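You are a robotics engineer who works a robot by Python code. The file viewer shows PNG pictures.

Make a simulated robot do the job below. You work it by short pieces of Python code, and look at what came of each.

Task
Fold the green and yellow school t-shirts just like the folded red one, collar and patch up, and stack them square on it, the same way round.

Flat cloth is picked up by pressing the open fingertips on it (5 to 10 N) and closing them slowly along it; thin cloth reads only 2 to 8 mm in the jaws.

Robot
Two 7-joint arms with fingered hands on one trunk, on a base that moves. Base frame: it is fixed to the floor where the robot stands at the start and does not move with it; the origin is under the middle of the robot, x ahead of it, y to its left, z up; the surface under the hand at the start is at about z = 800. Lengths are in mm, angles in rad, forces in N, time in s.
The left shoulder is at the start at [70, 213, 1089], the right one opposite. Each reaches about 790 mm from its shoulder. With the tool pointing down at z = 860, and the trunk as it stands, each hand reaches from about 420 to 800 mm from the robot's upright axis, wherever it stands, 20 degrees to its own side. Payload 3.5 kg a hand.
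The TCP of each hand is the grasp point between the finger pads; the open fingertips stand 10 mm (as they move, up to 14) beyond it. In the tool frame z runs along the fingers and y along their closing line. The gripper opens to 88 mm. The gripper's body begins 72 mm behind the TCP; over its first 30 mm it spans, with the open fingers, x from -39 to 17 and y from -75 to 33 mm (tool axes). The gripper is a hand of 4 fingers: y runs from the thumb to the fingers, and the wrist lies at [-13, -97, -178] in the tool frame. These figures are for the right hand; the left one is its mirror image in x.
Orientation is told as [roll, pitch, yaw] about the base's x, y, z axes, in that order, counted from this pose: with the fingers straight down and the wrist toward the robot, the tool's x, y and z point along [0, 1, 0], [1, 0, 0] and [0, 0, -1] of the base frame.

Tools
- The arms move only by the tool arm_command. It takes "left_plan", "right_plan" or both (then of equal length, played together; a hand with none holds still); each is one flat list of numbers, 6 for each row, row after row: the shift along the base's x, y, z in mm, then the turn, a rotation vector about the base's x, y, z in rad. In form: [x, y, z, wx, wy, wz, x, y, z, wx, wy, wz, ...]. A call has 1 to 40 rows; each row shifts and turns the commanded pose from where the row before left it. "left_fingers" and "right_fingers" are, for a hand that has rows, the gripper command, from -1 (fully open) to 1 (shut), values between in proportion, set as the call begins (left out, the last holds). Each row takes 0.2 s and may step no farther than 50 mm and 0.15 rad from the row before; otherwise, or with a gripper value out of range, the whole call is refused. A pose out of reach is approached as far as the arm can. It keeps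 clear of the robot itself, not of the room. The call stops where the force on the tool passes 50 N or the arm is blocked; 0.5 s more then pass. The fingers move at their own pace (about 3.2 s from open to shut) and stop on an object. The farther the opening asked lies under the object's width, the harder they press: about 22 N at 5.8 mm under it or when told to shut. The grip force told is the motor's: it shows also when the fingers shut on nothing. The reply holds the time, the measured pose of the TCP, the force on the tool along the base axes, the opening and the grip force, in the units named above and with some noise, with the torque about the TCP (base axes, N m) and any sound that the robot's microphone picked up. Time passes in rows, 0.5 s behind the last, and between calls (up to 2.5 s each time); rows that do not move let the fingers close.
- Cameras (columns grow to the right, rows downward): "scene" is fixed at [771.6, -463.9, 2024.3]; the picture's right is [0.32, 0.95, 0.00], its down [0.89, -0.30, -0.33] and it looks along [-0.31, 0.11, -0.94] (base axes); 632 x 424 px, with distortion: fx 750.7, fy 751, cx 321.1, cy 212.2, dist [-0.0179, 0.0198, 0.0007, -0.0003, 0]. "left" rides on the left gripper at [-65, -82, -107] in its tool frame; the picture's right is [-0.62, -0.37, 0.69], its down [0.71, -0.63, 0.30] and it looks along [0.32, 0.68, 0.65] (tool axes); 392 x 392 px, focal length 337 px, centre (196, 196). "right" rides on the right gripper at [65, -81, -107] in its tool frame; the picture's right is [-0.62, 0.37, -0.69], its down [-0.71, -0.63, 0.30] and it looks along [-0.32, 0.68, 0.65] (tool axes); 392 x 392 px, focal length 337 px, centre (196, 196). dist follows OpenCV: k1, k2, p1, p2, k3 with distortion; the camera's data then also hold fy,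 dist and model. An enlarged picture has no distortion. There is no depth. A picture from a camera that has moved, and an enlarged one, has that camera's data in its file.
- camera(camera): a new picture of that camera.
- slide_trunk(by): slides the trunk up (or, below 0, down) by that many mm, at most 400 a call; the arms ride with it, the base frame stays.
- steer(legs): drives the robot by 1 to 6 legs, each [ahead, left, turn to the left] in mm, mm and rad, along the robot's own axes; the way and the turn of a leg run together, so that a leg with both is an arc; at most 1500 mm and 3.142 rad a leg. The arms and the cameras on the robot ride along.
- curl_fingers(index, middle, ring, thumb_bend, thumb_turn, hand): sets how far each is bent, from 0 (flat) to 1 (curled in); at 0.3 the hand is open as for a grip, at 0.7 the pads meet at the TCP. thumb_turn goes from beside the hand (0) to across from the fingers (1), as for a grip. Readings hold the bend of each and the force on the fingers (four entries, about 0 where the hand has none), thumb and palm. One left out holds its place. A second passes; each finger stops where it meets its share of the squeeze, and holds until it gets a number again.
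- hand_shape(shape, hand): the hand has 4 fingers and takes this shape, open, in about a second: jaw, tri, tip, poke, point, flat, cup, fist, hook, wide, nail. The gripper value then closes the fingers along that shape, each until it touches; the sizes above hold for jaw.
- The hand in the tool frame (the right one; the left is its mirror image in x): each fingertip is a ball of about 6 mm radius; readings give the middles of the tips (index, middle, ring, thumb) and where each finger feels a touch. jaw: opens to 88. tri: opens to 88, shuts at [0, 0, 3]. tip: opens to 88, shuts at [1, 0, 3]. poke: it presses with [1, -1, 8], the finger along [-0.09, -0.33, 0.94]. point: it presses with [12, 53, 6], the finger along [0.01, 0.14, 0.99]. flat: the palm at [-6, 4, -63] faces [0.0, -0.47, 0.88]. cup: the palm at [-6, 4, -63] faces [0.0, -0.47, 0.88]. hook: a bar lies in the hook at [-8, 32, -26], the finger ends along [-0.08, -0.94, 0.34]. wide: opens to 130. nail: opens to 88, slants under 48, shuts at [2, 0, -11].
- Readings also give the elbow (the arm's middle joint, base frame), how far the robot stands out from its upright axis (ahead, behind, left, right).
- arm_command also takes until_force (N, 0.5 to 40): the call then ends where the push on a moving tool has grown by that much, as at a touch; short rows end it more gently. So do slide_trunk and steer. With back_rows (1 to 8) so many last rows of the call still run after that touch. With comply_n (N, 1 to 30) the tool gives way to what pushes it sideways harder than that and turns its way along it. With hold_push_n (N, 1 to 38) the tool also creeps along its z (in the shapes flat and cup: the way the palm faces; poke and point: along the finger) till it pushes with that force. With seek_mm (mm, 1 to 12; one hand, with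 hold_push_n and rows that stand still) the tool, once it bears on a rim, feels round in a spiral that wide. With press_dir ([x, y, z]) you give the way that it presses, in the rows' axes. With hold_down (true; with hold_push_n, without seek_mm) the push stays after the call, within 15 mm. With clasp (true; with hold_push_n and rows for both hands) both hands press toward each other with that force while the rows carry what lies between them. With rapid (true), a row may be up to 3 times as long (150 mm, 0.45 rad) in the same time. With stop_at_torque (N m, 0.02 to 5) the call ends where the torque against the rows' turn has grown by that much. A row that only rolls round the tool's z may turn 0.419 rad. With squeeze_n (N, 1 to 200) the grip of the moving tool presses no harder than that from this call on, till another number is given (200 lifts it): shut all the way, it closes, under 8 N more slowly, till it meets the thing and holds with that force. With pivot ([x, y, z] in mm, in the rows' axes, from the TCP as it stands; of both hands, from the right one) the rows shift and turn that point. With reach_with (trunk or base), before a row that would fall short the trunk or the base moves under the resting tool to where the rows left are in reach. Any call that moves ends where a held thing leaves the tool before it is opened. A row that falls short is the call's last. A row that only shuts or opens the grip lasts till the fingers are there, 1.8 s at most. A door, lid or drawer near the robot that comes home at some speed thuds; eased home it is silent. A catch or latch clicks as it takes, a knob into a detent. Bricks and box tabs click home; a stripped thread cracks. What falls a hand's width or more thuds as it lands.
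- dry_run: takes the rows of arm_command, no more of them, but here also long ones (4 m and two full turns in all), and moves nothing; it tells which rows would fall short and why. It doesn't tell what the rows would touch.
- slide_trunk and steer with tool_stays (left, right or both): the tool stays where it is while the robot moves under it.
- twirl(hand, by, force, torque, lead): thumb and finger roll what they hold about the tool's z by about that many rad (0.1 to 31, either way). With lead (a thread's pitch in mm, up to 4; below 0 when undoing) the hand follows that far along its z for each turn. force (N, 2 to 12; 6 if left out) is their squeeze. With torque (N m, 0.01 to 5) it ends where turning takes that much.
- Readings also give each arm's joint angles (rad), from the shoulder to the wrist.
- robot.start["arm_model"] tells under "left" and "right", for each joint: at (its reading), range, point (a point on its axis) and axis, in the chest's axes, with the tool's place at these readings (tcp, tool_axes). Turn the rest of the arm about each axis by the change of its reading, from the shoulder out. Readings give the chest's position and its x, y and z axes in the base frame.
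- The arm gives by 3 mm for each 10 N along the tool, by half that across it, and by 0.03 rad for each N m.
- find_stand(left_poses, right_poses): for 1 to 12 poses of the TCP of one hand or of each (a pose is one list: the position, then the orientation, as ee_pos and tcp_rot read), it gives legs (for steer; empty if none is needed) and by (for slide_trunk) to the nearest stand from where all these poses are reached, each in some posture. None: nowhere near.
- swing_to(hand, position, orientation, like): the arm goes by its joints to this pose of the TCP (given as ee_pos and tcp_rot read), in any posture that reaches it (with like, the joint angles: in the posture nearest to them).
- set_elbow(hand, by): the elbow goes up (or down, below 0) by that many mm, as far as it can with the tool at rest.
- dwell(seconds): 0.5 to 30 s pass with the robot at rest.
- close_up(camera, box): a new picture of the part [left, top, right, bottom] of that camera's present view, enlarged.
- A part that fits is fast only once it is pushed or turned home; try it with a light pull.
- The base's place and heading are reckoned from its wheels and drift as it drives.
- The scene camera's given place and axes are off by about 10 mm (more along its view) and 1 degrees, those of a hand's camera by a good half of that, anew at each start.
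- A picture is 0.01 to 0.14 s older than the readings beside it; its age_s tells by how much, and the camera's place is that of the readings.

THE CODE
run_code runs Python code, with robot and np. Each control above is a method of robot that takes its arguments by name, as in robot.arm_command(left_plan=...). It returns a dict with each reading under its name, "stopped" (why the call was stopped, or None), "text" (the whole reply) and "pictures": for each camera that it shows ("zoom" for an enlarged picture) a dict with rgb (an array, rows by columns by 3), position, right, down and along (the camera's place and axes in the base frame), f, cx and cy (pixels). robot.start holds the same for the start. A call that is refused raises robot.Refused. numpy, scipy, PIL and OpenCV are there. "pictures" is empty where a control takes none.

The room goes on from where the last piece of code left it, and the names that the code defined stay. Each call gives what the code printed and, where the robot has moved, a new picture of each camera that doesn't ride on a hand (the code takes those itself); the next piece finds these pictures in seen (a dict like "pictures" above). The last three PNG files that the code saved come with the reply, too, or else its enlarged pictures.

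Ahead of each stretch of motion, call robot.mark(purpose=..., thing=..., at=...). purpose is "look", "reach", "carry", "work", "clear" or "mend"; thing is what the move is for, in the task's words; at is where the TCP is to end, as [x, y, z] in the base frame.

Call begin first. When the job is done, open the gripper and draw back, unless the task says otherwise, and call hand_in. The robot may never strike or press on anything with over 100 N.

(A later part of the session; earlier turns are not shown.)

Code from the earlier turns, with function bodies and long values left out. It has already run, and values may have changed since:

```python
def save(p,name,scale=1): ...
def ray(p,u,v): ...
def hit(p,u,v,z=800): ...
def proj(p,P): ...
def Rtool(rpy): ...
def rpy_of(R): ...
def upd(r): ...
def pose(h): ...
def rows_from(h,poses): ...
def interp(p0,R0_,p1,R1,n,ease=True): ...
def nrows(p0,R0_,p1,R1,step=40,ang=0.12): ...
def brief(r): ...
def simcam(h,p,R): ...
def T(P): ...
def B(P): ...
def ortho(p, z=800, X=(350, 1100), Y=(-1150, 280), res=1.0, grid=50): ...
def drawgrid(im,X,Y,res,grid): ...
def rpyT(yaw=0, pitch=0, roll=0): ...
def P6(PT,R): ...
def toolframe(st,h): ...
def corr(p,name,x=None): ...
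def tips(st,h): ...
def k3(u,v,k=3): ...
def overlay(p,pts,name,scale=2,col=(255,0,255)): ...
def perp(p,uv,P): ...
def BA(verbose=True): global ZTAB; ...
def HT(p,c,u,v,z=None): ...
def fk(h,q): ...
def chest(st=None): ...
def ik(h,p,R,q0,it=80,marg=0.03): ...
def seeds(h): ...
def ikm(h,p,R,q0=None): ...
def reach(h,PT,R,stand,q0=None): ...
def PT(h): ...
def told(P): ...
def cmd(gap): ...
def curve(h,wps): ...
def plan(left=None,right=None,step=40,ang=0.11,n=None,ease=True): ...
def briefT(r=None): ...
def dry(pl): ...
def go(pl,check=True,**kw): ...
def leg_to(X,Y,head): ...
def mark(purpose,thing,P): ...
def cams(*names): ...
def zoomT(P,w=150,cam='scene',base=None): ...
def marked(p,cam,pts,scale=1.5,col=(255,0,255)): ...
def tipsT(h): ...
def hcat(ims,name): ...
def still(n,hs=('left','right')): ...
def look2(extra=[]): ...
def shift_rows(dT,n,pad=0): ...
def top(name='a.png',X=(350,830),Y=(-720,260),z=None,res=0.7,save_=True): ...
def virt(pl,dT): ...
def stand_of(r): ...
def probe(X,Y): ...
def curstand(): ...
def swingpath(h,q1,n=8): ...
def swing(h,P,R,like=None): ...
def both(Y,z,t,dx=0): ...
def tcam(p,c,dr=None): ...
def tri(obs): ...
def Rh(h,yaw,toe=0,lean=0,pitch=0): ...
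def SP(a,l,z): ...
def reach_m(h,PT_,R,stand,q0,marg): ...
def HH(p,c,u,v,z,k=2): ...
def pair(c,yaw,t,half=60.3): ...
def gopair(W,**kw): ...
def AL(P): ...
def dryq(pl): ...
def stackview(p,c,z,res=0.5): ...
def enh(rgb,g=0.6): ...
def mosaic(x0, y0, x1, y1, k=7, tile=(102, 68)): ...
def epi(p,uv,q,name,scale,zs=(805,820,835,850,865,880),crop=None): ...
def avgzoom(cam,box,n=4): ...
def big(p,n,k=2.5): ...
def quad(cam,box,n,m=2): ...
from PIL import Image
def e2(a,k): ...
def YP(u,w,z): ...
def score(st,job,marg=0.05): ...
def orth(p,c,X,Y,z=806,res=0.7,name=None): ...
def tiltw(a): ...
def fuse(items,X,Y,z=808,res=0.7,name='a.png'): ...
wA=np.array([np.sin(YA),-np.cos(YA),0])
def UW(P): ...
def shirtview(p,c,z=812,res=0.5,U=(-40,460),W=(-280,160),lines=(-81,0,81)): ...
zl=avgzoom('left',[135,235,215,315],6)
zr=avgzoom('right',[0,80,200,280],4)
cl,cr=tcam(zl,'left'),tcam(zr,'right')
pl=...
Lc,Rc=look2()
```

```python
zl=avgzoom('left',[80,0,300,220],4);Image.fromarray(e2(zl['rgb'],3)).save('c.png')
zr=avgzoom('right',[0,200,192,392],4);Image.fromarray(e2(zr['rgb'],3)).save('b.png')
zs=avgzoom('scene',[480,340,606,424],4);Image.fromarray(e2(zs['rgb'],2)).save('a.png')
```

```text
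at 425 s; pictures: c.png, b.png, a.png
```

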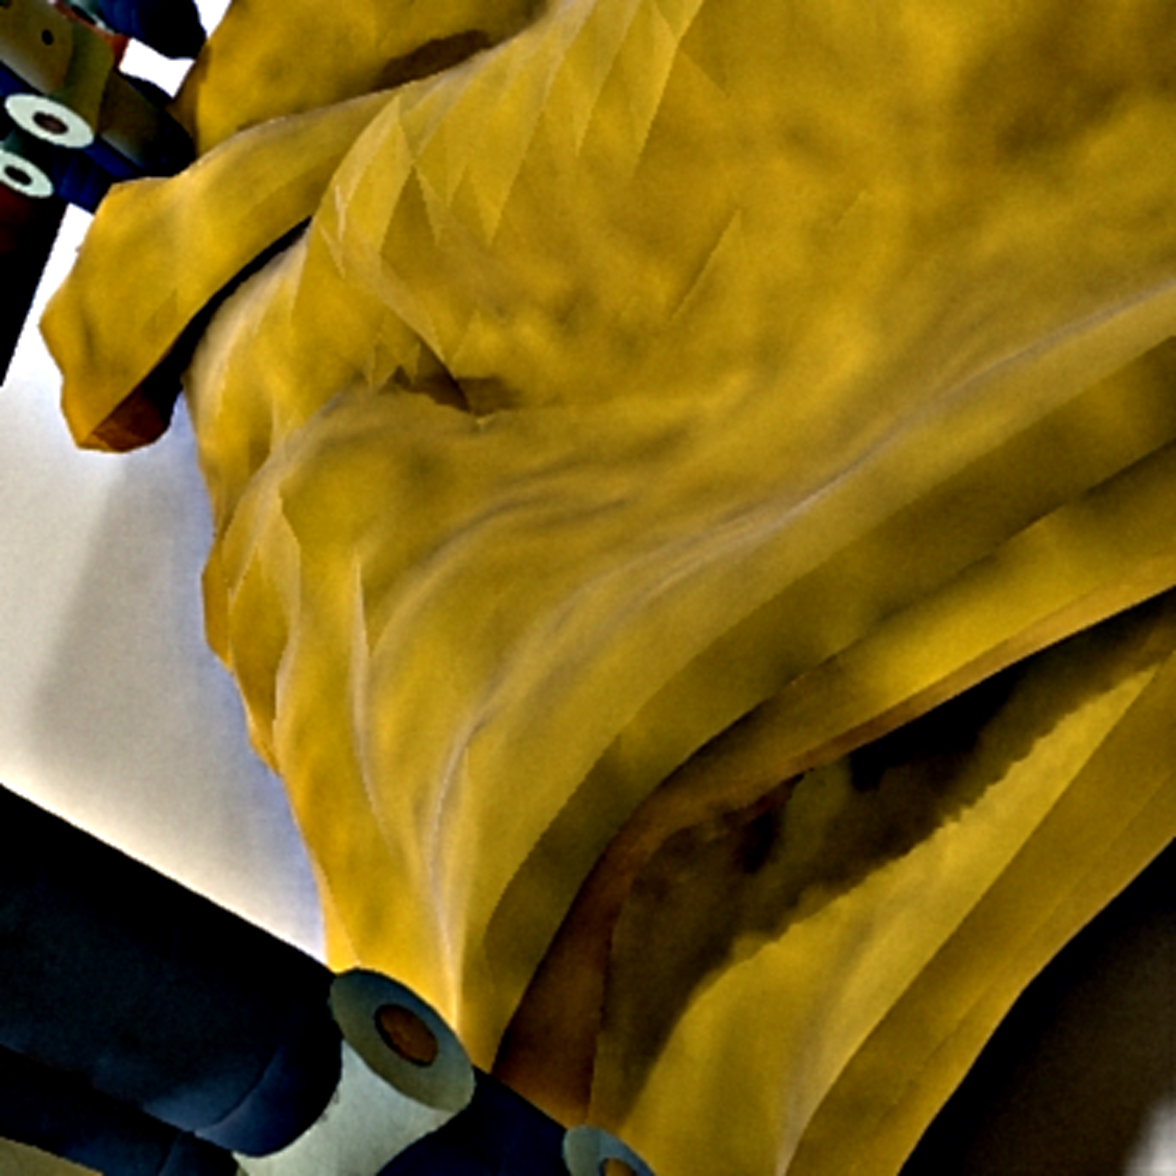

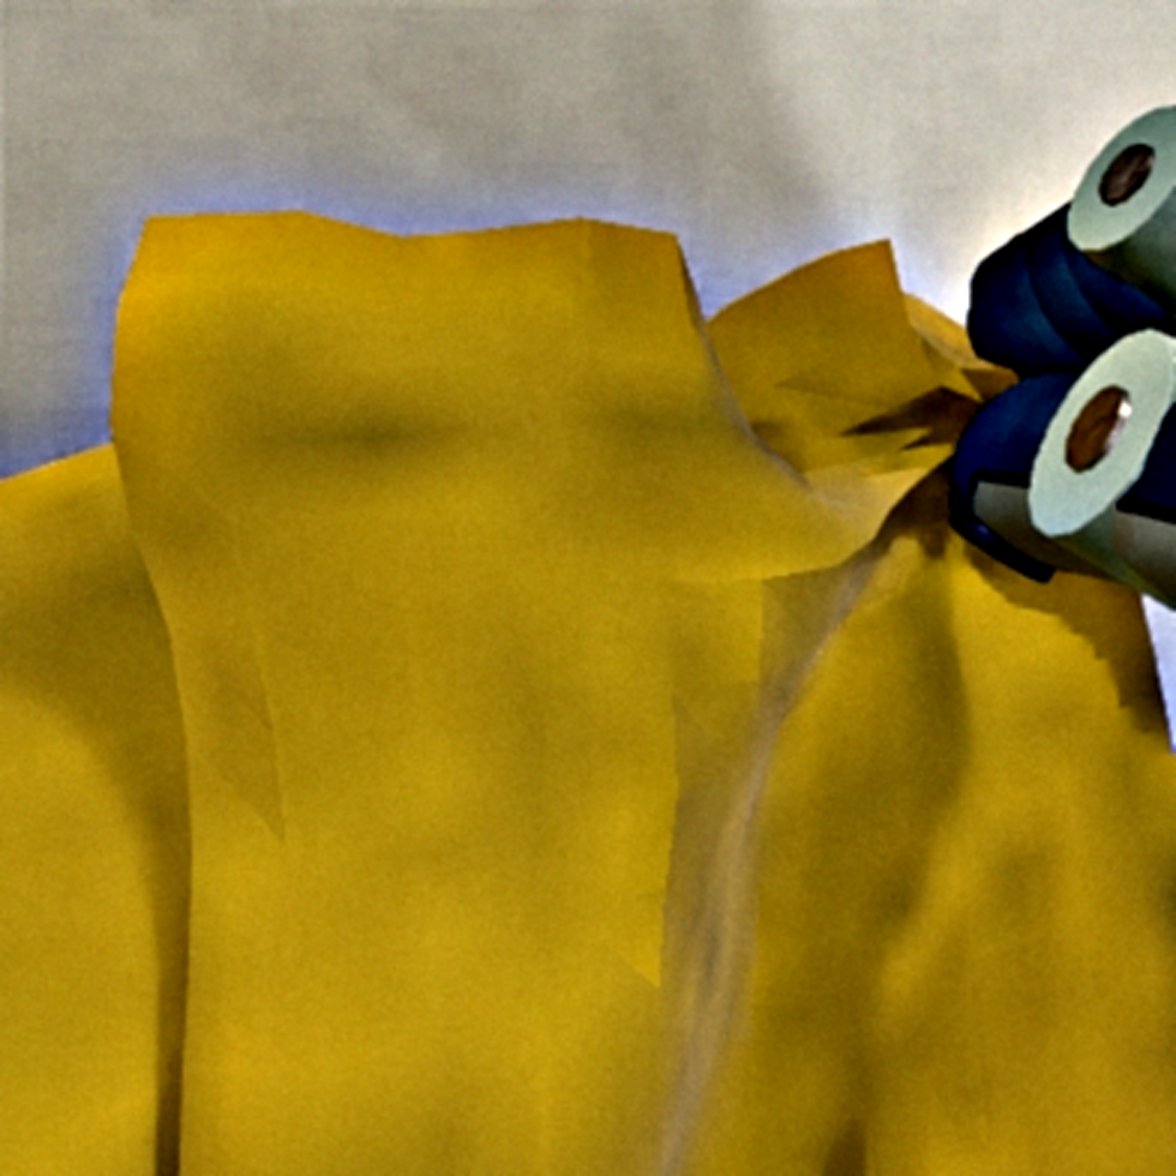

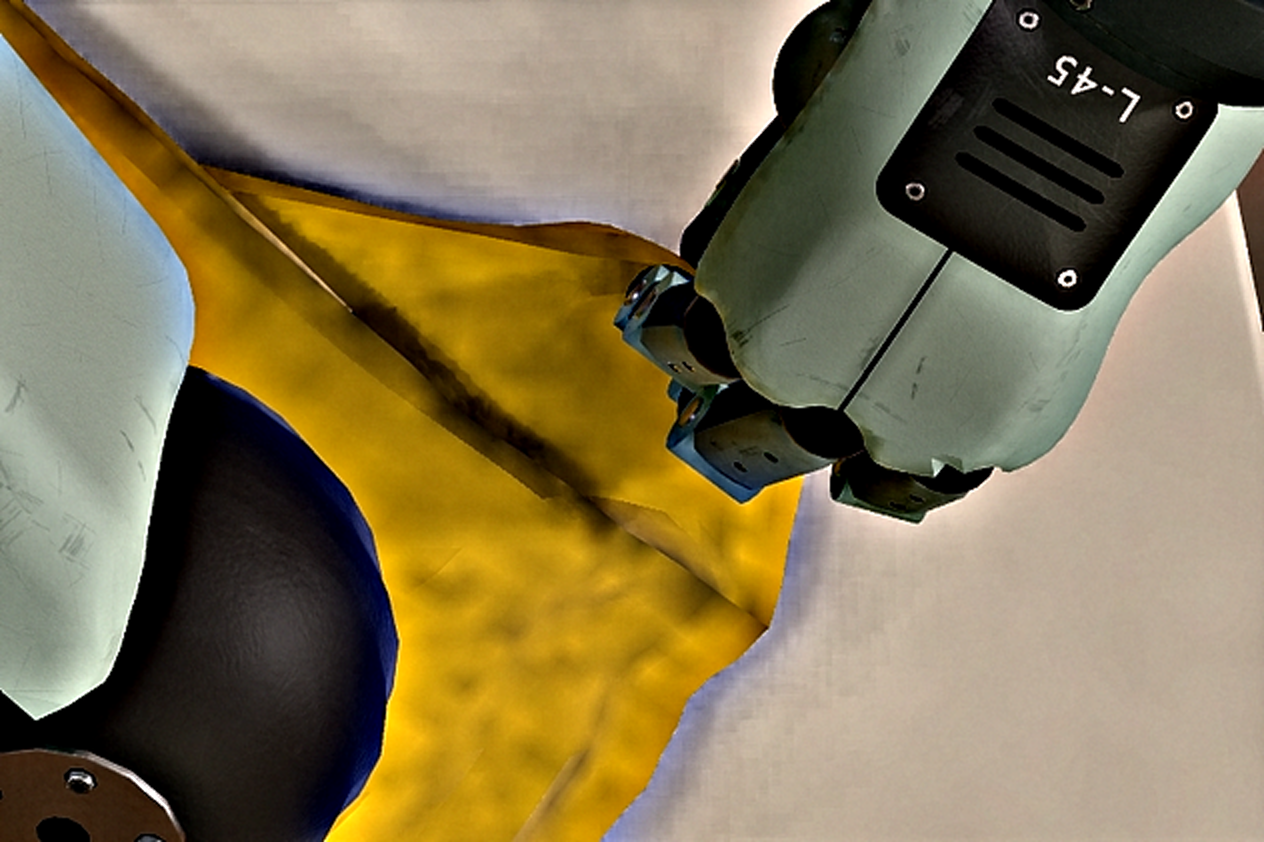

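```python
mark('mend','yellow t-shirt',YP(405,-122,817))
r=go(plan(left=[(YP(405,-123,817),None)],right=[(YP(398,116,822),None)],step=10))
r=go({'left_plan':shift_rows(-10*wA,4,1)},check=False,left_fingers=cmd(32))
r=go(plan(left=[(YP(404,-134,845),None),(YP(400,-118,872),rpyT(-0.75))],step=22))
Lc,Rc=look2()
zl=avgzoom('left',[170,120,392,342],4);Image.fromarray(e2(zl['rgb'],3)).save('c.png')
zs=avgzoom('scene',[480,340,606,424],4);Image.fromarray(e2(zs['rgb'],2)).save('a.png')
```

```text
t 425.9 stopped None base [261. -48.] 0.049 chest z 1170.6
  left [721.2 135.1 817.1] rpy [-0.    0.01 -0.6 ] F [ 0.1  0.  -0.1] gap 0.0 g 22.3 ff [0.0, 0.0, 0.1, 0.1, 0.1, 0.0] q [ 1.76  0.83  0.79  1.98  0.31  0.35 -1.3 ]
  right [910.5 -11.2 821.7] rpy [ 0.   -0.01 -0.15] F [-0.5 -0.   0.7] gap 0.0 g 22.1 ff [0.1, 0.0, 0.0, 0.0, 0.1, 0.0] q [ 1.54 -0.27  0.82  0.64  0.86  0.08 -0.25]
t 427.0 stopped None base [261. -48.] 0.047 chest z 1170.5
  left [713.  141.7 817.1] rpy [ 0.   0.  -0.6] F [ 0.1  0.3 -0.3] gap 32.7 g 0.0 ff [0.0, 0.1, 0.0, 0.1, 0.0, 0.0] q [ 1.76  0.86  0.78  2.01  0.3   0.36 -1.32]
  right [910.8 -10.8 822. ] rpy [ 0.   -0.01 -0.15] F [0.  0.2 0.5] gap 0.0 g 22.1 ff [0.0, 0.1, 0.0, 0.0, 0.0, 0.1] q [ 1.54 -0.27  0.82  0.64  0.86  0.08 -0.25]
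t 428.2 stopped None base [261. -48.] 0.049 chest z 1171.4
  left [722.8 128.5 872.2] rpy [ 0.    0.01 -0.75] F [-0.1  0.1 -0.2] gap 32.7 g 0.0 ff [0.1, 0.1, 0.1, 0.1, 0.0, 0.0] q [ 1.9   0.86  0.84  2.02  0.43  0.18 -1.35]
  right [910.8 -11.1 821.5] rpy [ 0.   -0.   -0.15] F [-0.4  0.2  0.9] gap 0.0 g 21.5 ff [0.1, 0.1, 0.1, 0.0, 0.0, 0.0] q [ 1.53 -0.27  0.82  0.64  0.86  0.08 -0.25]
at 428 s; pictures: scene, b.png, c.png, a.png
```

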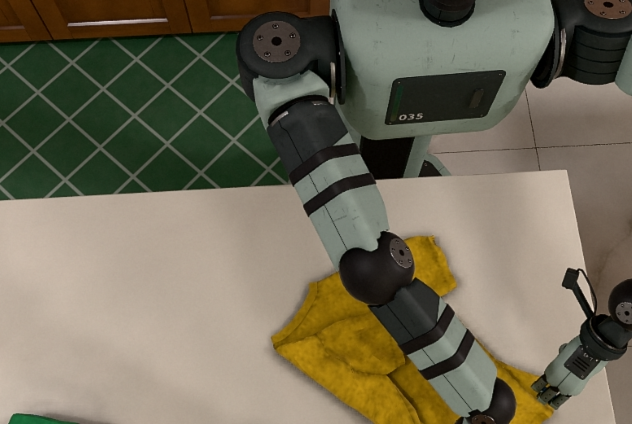

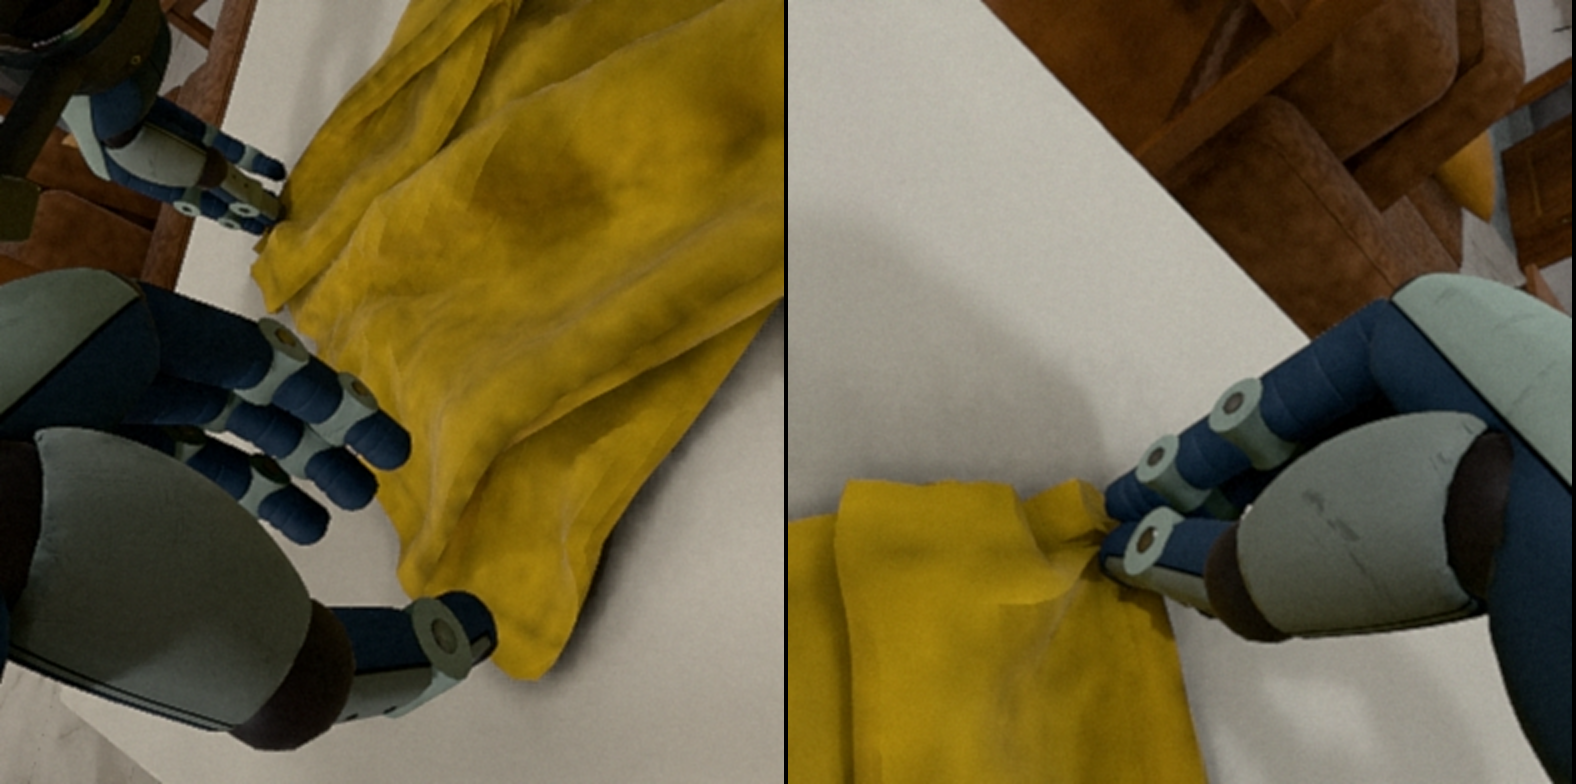

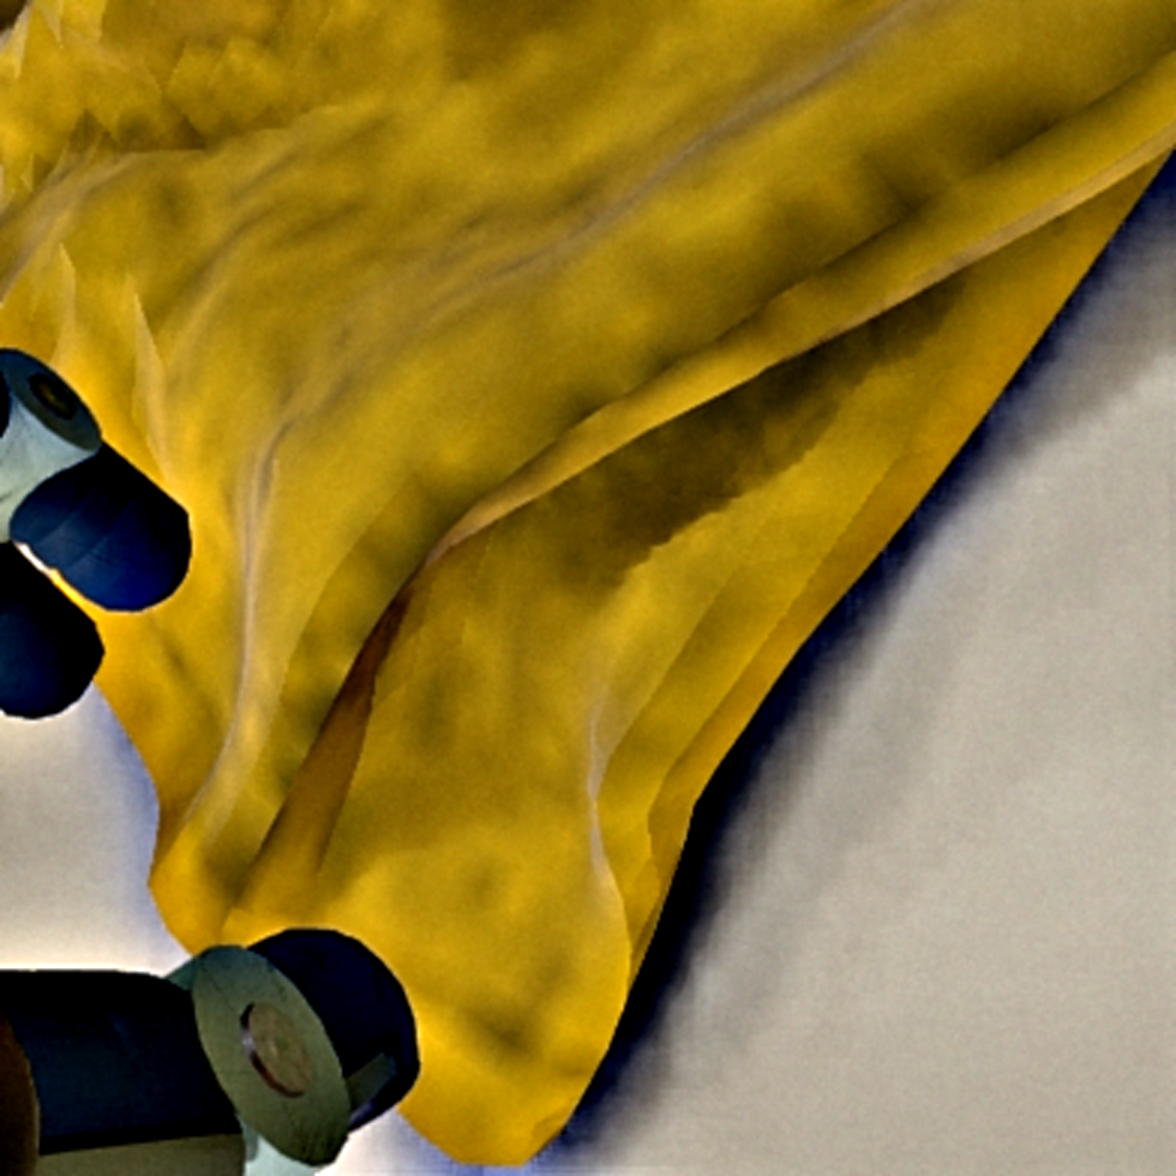

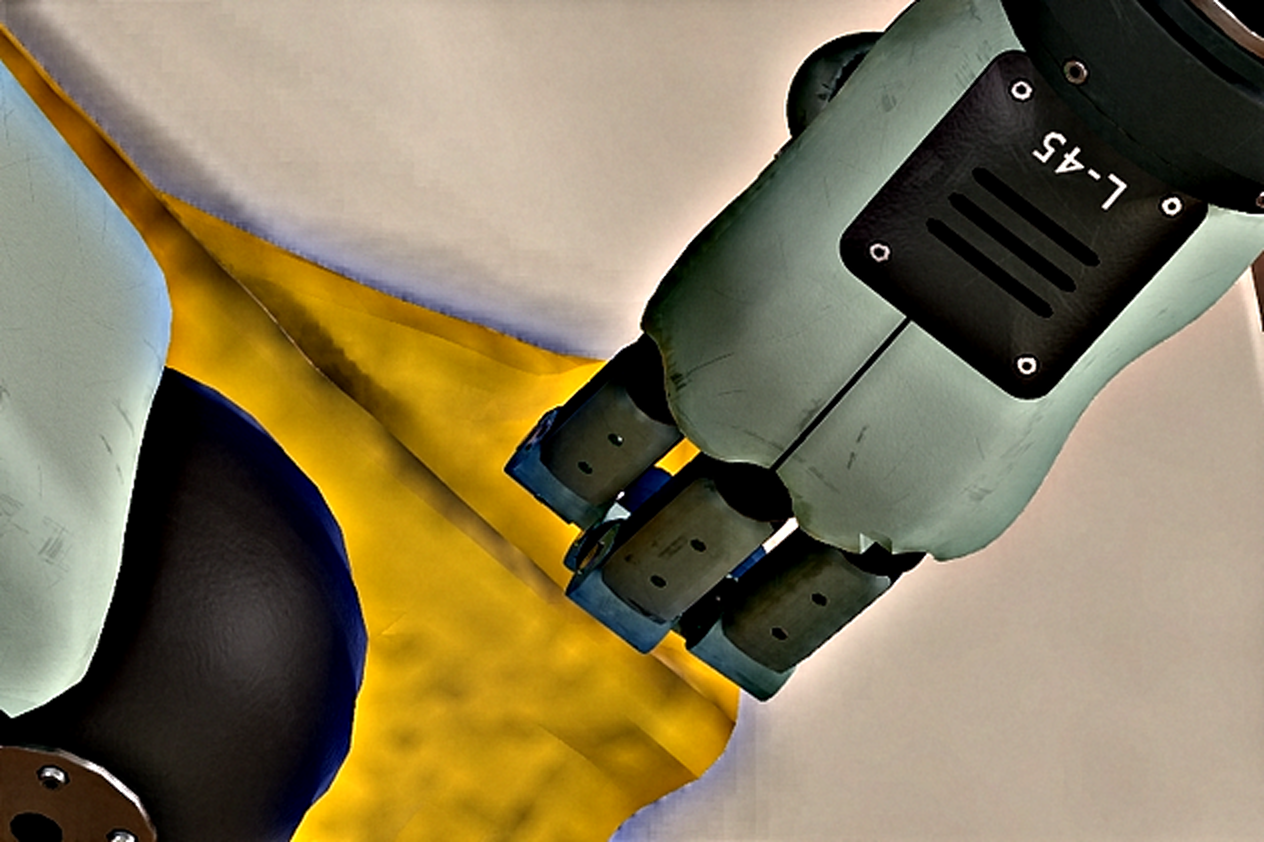

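```python
cs,cl=tcam(zs,'scene'),tcam(zl,'left')
def on_line(cA,uv,cB,poly,kA,kB,zs_=np.arange(800,850,0.5)):
    poly=np.array([k3(*p,kB) for p in poly],float);best=None
    for z in zs_:
        P=hit(cA,*k3(*uv,kA),z);q=np.array(proj(cB,P))
        d=min(np.linalg.norm(q-(a+np.clip((q-a)@(b-a)/((b-a)@(b-a)),0,1)*(b-a))) for a,b in zip(poly[:-1],poly[1:]))
        if best is None or d<best[0]: best=(d,T(P))
    return best[1].round(),round(best[0],1)
seam=[(0,25),(165,205),(320,372),(450,500),(560,600),(735,722)]
for uv in [(1150,160),(900,300),(650,425),(450,540),(370,640),(300,780),(235,905)]:
    p,d=on_line(cl,uv,cs,seam,3,2);print(uv,p,UW(p),d)
edge=[(160,190),(330,272),(560,352),(610,358)]
for uv in [(1100,255),(900,530),(700,800)]:
    p,d=on_line(cl,uv,cs,edge,3,2);print('edge',uv,p,UW(p),d)
```

```text
(1150, 160) [674.  56. 807.] [ 312.4 -114.5  807. ] 0.6
(900, 300) [695.  69. 810.] [ 335.2 -105.1  810. ] 0.1
(650, 425) [717.  84. 816.] [360.3 -96.1 816. ] 0.0
(450, 540) [736.  98. 822.] [382.8 -89.  822. ] 0.5
(370, 640) [747. 109. 818.] [398.2 -86.6 818. ] 0.2
(300, 780) [760. 125. 810.] [418.7 -85.5 810. ] 0.3
(235, 905) [771. 141. 805.] [438.2 -86.  805. ] 0.4
edge (1100, 255) [680.  63. 802.] [ 321.6 -113.7  802. ] 22.2
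edge (900, 530) [697.  90. 800.] [ 353.4 -115.8  800. ] 3.4
edge (700, 800) [712. 120. 804.] [ 386.5 -121.3  804. ] 0.5
at 428 s; pictures: none, as the robot has not moved
```

```python
mark('mend','yellow t-shirt',YP(385,-90,819))
r=go(plan(left=[(YP(388,-92,848),rpyT(-0.7)),(YP(386,-90,819),rpyT(-0.7))],step=20),left_fingers=cmd(38))
r=go(still(8,('left',)),check=False,left_fingers=1)
mark('mend','yellow t-shirt',YP(382,-140,836))
r=go(plan(left=[(YP(386,-95,838),None),(YP(382,-140,838),rpyT(-0.63))],step=12))
Lc,Rc=look2()
S=top()
```

```text
t 429.6 stopped None base [261. -48.] 0.049 chest z 1171.4
  left [736.4 102.  818.1] rpy [-0.  -0.  -0.7] F [-0.   0.1  0. ] gap 38.0 g 0.1 ff [0.1, 0.0, 0.0, 0.0, 0.0, 0.1] q [ 1.73  0.72  0.83  1.9   0.3   0.28 -1.32]
  right [910.7 -10.7 821.9] rpy [ 0.   -0.01 -0.15] F [-0.1  0.1  0.2] gap 0.0 g 21.5 ff [0.0, 0.1, 0.1, 0.0, 0.1, 0.1] q [ 1.54 -0.27  0.82  0.64  0.86  0.08 -0.25]
t 433.5 stopped None base [261. -48.] 0.049 chest z 1171.4
  left [736.5 101.9 818.5] rpy [-0.   -0.01 -0.7 ] F [0.  0.2 0.1] gap 0.0 g 22.4 ff [0.0, 0.1, 0.0, 0.1, 0.1, 0.0] q [ 1.73  0.72  0.83  1.9   0.3   0.28 -1.32]
  right [910.9 -10.8 821.9] rpy [ 0.   -0.   -0.15] F [-0.1  0.3  0.3] gap 0.0 g 22.5 ff [0.1, 0.1, 0.1, 0.0, 0.0, 0.1] q [ 1.54 -0.27  0.82  0.64  0.86  0.08 -0.25]
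t 435.4 stopped None base [261. -48.] 0.047 chest z 1174.3
  left [694.6 126.7 838. ] rpy [-0.    0.01 -0.63] F [-0.  -0.2 -0.4] gap 0.0 g 22.3 ff [0.0, 0.0, 0.0, 0.1, 0.0, 0.0] q [ 1.79  0.87  0.82  2.1   0.37  0.39 -1.3 ]
  right [910.8 -10.5 822.1] rpy [ 0.   -0.01 -0.15] F [-0.4  0.2  0.4] gap 0.0 g 21.7 ff [0.1, 0.0, 0.0, 0.0, 0.0, 0.1] q [ 1.52 -0.28  0.82  0.62  0.85  0.08 -0.26]
at 436 s; pictures: scene, b.png, a.png
```

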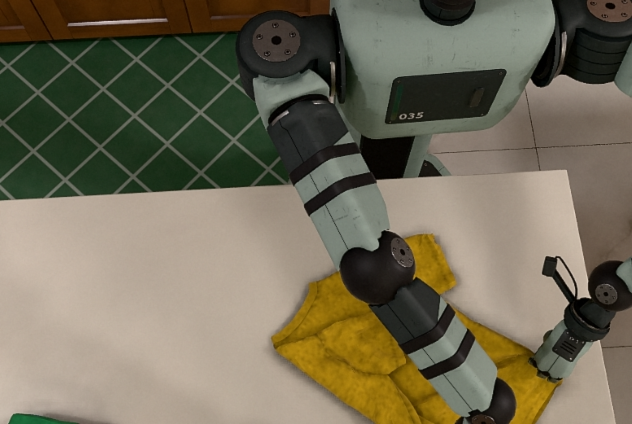

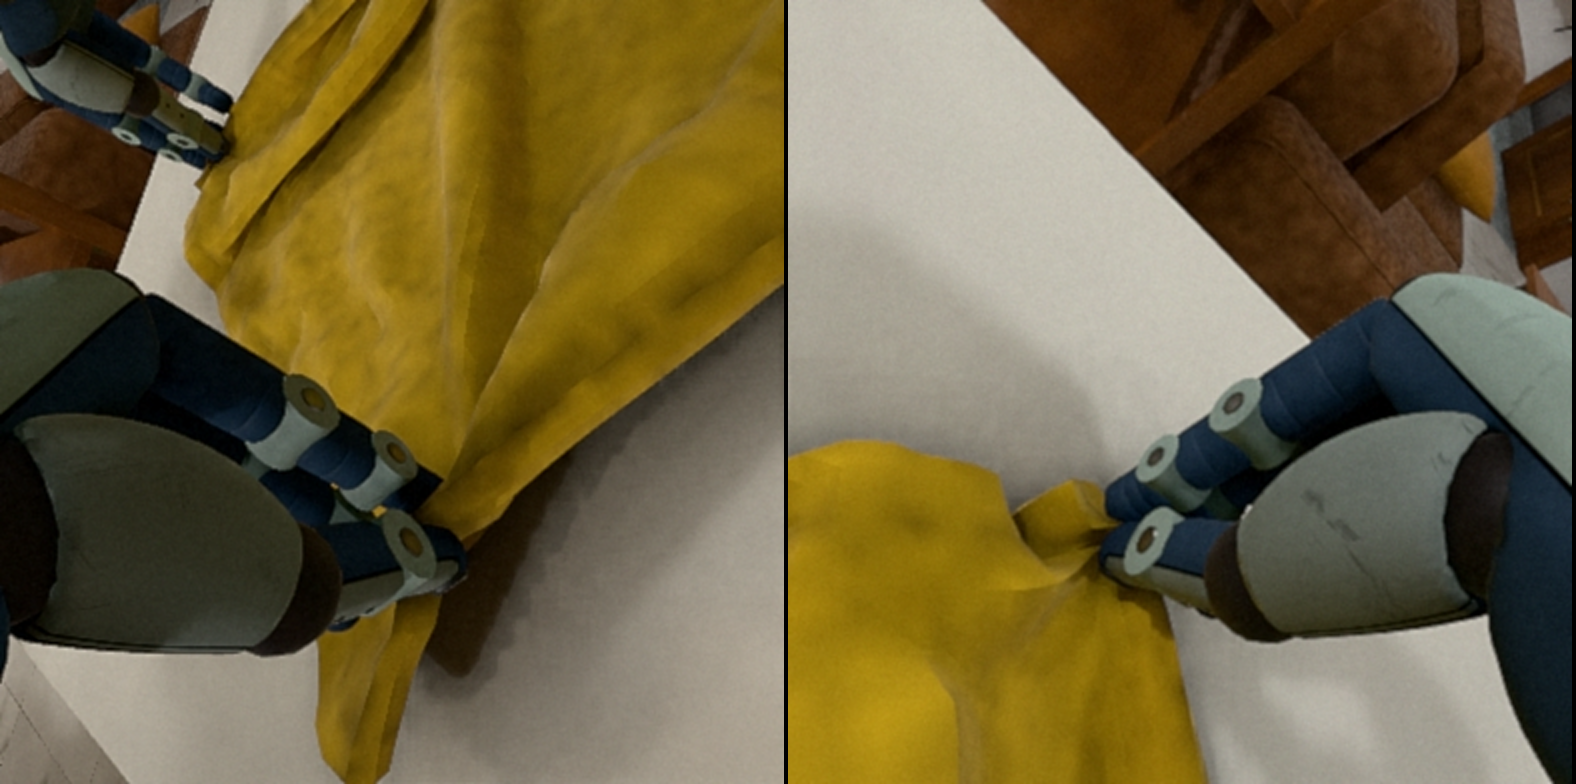

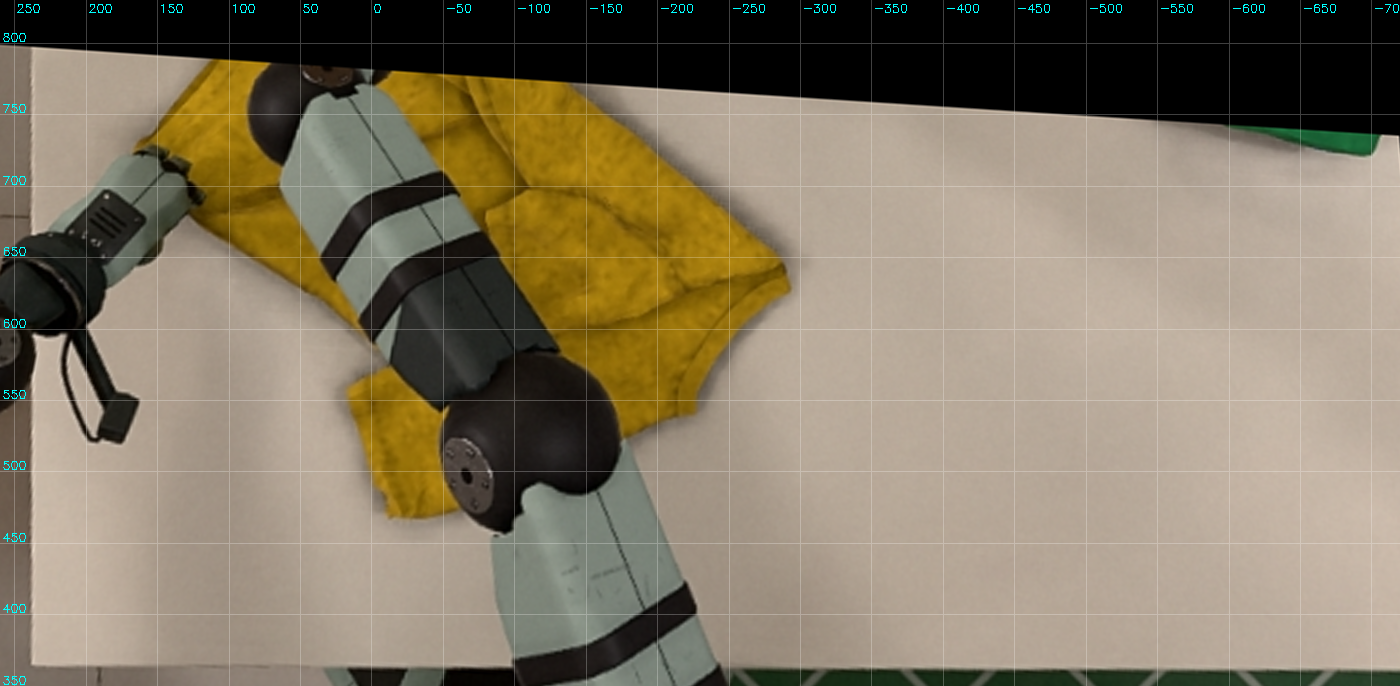

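```python
N0=np.array([585,-259,0.])
print(UW(PT('left')),UW(PT('right')))
pl=plan(left=[(YP(380,-152,834),None)],right=[(YP(396,140,830),rpyT(-0.1,-0.05))],step=9);print(dryq(pl))
mark('mend','yellow t-shirt',YP(396,140,830))
r=go(pl)
Lc,Rc=look2()
S=top()
```

```text
[ 376.4 -138.   838. ] [392.6 117.5 822.1]
(True, 'every row is in reach')
t 437.7 stopped None base [261. -48.] 0.049 chest z 1174.1
  left [685.2 137.7 834.1] rpy [-0.    0.01 -0.63] F [ 0.6 -0.2 -0.3] gap 0.0 g 22.2 ff [0.0, 0.0, 0.0, 0.1, 0.0, 0.0] q [ 1.8   0.92  0.79  2.13  0.35  0.39 -1.34]
  right [930.6 -21.6 830.6] rpy [ 0.   -0.05 -0.1 ] F [-0.8  0.5  0.2] gap 0.0 g 22.2 ff [0.0, 0.0, 0.0, 0.0, 0.0, 0.0] q [ 1.54 -0.24  0.78  0.63  0.78  0.08 -0.31]
at 438 s; pictures: scene, b.png, a.png
```

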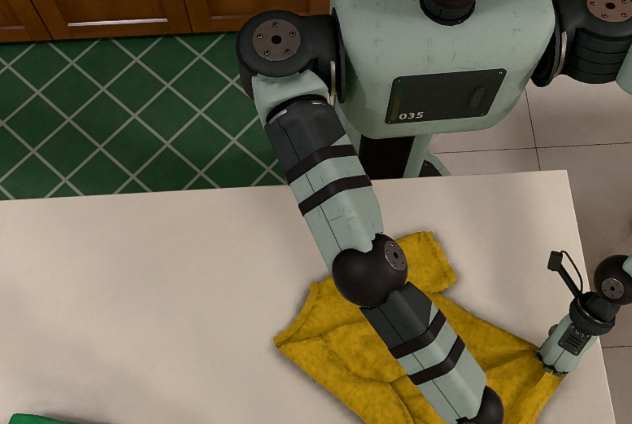

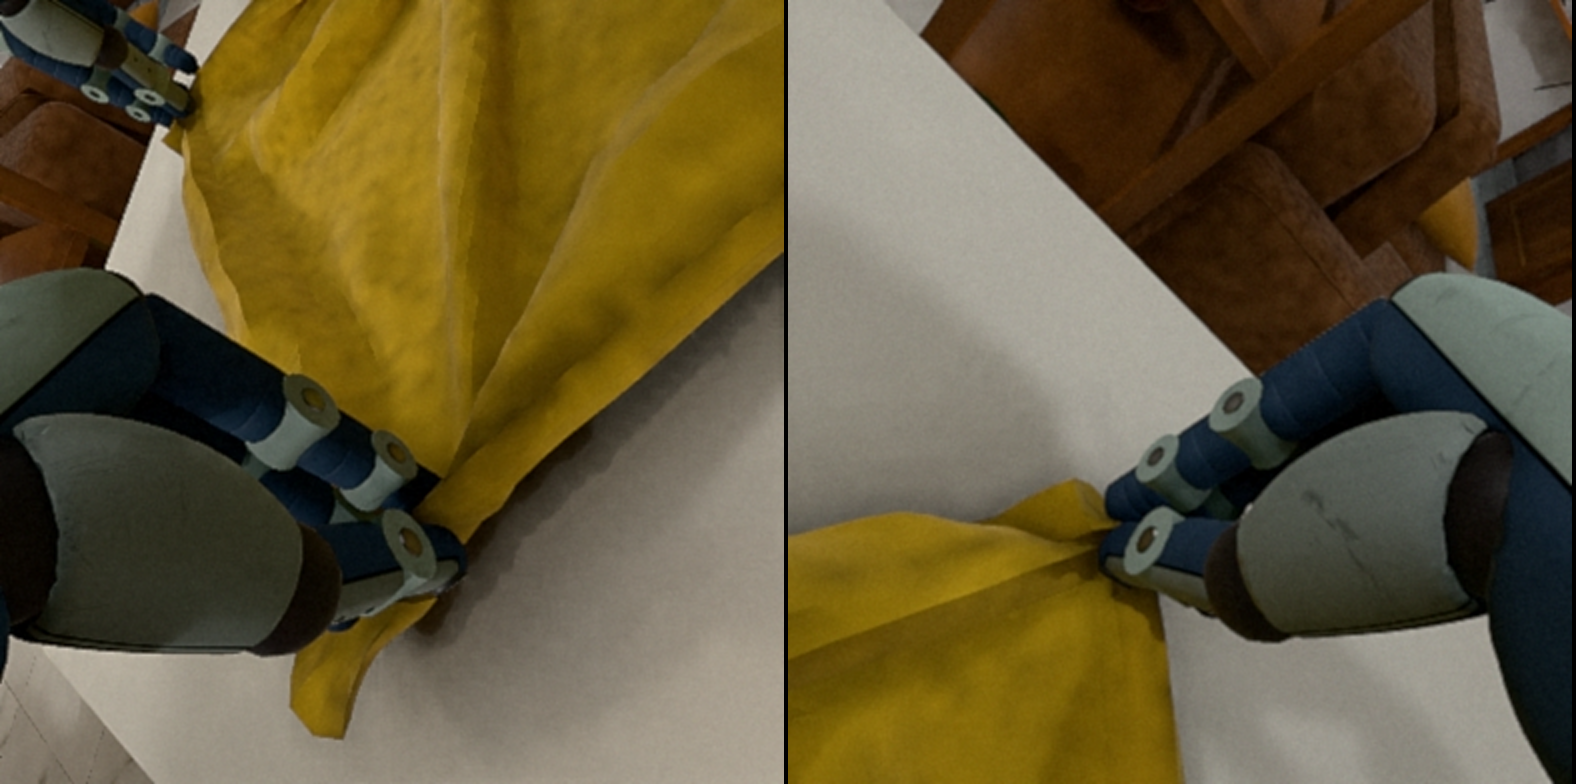

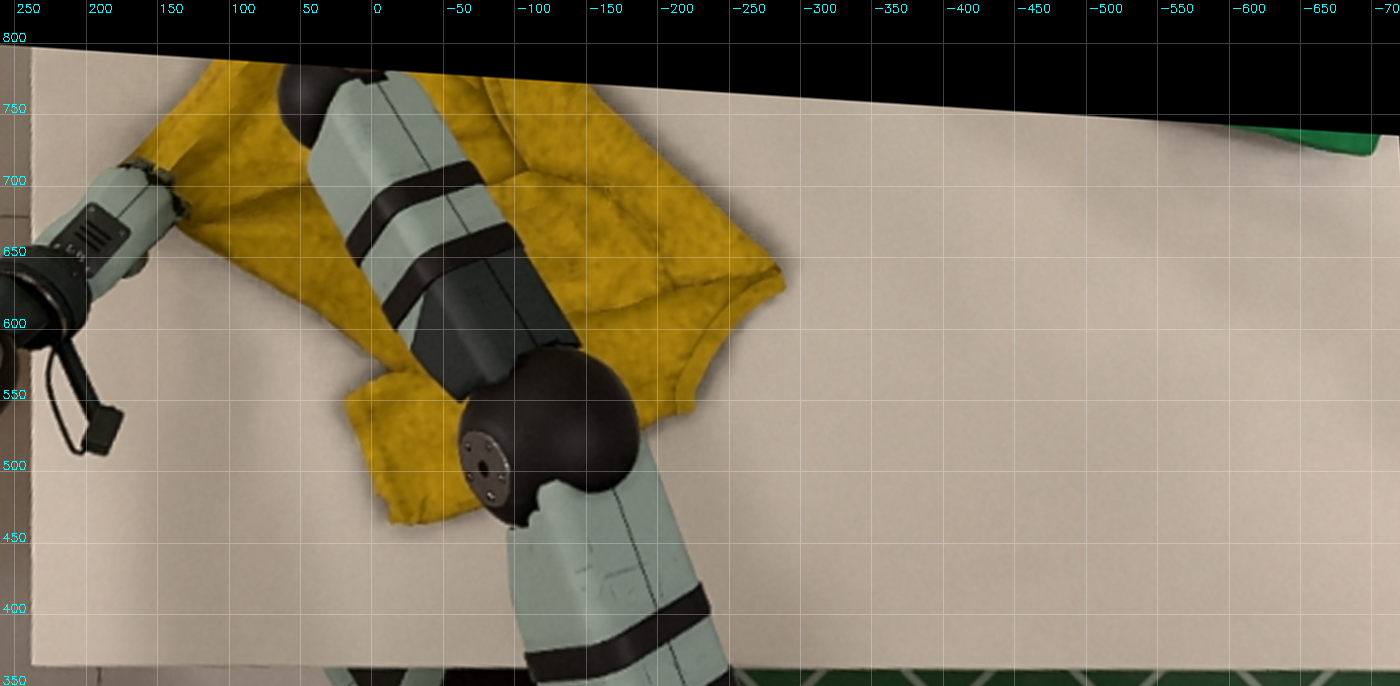

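```python
Rw=[(YP(396,128,850),tiltw(-0.08)@rpyT(-0.15)),(YP(396,92,868),tiltw(-0.25)@rpyT(-0.2)),(YP(396,58,862),tiltw(-0.42)@rpyT(-0.25)),(YP(396,36,845),tiltw(-0.55)@rpyT(-0.3)),(YP(396,30,832),tiltw(-0.6)@rpyT(-0.3))]
Lw=[(YP(380,-151,826),None),(YP(380,-150,820),None),(YP(380,-150,819),None),(YP(380,-150,819),None),(YP(380,-150,819),None)]
pl=plan(left=Lw,right=Rw,step=15);print(dryq(pl))
mark('work','yellow t-shirt',YP(396,30,832))
r=go(pl)
Lc,Rc=look2()
S=top()
```

```text
(False, "right hand would fall short: row 10 (row 10: the arm would meet the robot's body; short by 10.0 mm and 0.035 rad; the last pose is in reach with the t")
right hand would fall short: row 10 (row 10: the arm would meet the robot's body; short by 10.0 mm and 0.035 rad; the last pose is in reach with the trunk moved by -50.0 mm; with reach_with the robot looks for a place from which the rows are in reach)
left fingertips at the last pose, as now bent (base frame): [[697.0, -62.0, 815.0], [705.0, -45.0, 816.0], [716.0, -39.0, 819.0], [694.0, -49.0, 816.0]]
right fingertips at the last pose, as now bent (base frame): [[829.0, -183.0, 829.0], [822.0, -195.0, 831.0], [809.0, -203.0, 835.0], [819.0, -185.0, 826.0]]
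Traceback (most recent call last):
  File "code166", line 5, in <module>
    r=go(pl)
  File "code13", line 40, in go
    if check and not dry(pl): raise RuntimeError('not in reach')
                              ^^^^^^^^^^^^^^^^^^^^^^^^^^^^^^^^^^
RuntimeError: not in reach
at 438 s; pictures: scene
```

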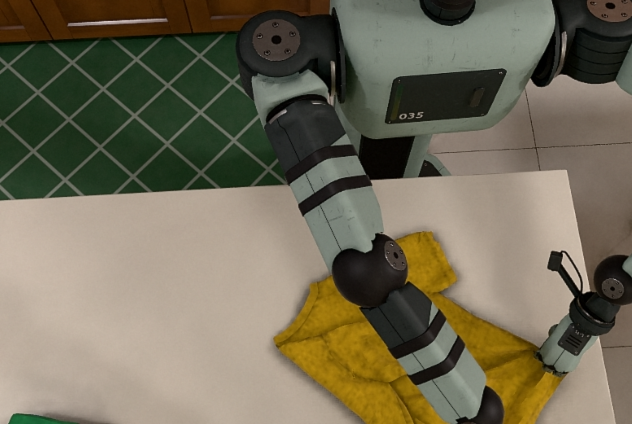

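```python
Rw=[(YP(396,128,850),tiltw(-0.05)@rpyT(-0.1)),(YP(396,92,868),tiltw(-0.15)@rpyT(-0.1)),(YP(396,58,862),tiltw(-0.28)@rpyT(-0.05)),(YP(396,36,845),tiltw(-0.38)@rpyT(0)),(YP(396,30,832),tiltw(-0.42)@rpyT(0))]
Lw=[(YP(380,-151,826),tiltw(-0.08)@rpyT(-0.63)),(YP(380,-150,821),tiltw(-0.2)@rpyT(-0.63)),(YP(380,-150,820),tiltw(-0.3)@rpyT(-0.63)),(YP(380,-150,820),None),(YP(380,-150,820),None)]
pl=plan(left=Lw,right=Rw,step=15);print(dryq(pl))
mark('work','yellow t-shirt',YP(396,30,832))
r=go(pl)
Lc,Rc=look2()
S=top()
```

```text
(True, 'every row is in reach')
t 440.5 stopped None base [261. -48.] 0.049 chest z 1170.2
  left [686.4 137.2 820. ] rpy [ 0.   -0.3  -0.63] F [-0.2  0.1 -0.2] gap 0.0 g 21.7 ff [0.0, 0.1, 0.1, 0.0, 0.0, 0.0] q [ 1.55  1.09  0.74  2.14 -0.23  0.41 -1.82]
  right [841.1  43.5 832.1] rpy [-0.26 -0.34  0.04] F [-0.4 -0.3  0.7] gap 0.0 g 21.8 ff [0.1, 0.0, 0.0, 0.0, 0.1, 0.0] q [ 1.5  -0.4   0.96  0.94  1.16  0.73 -0.15]
at 441 s; pictures: scene, b.png, a.png
```

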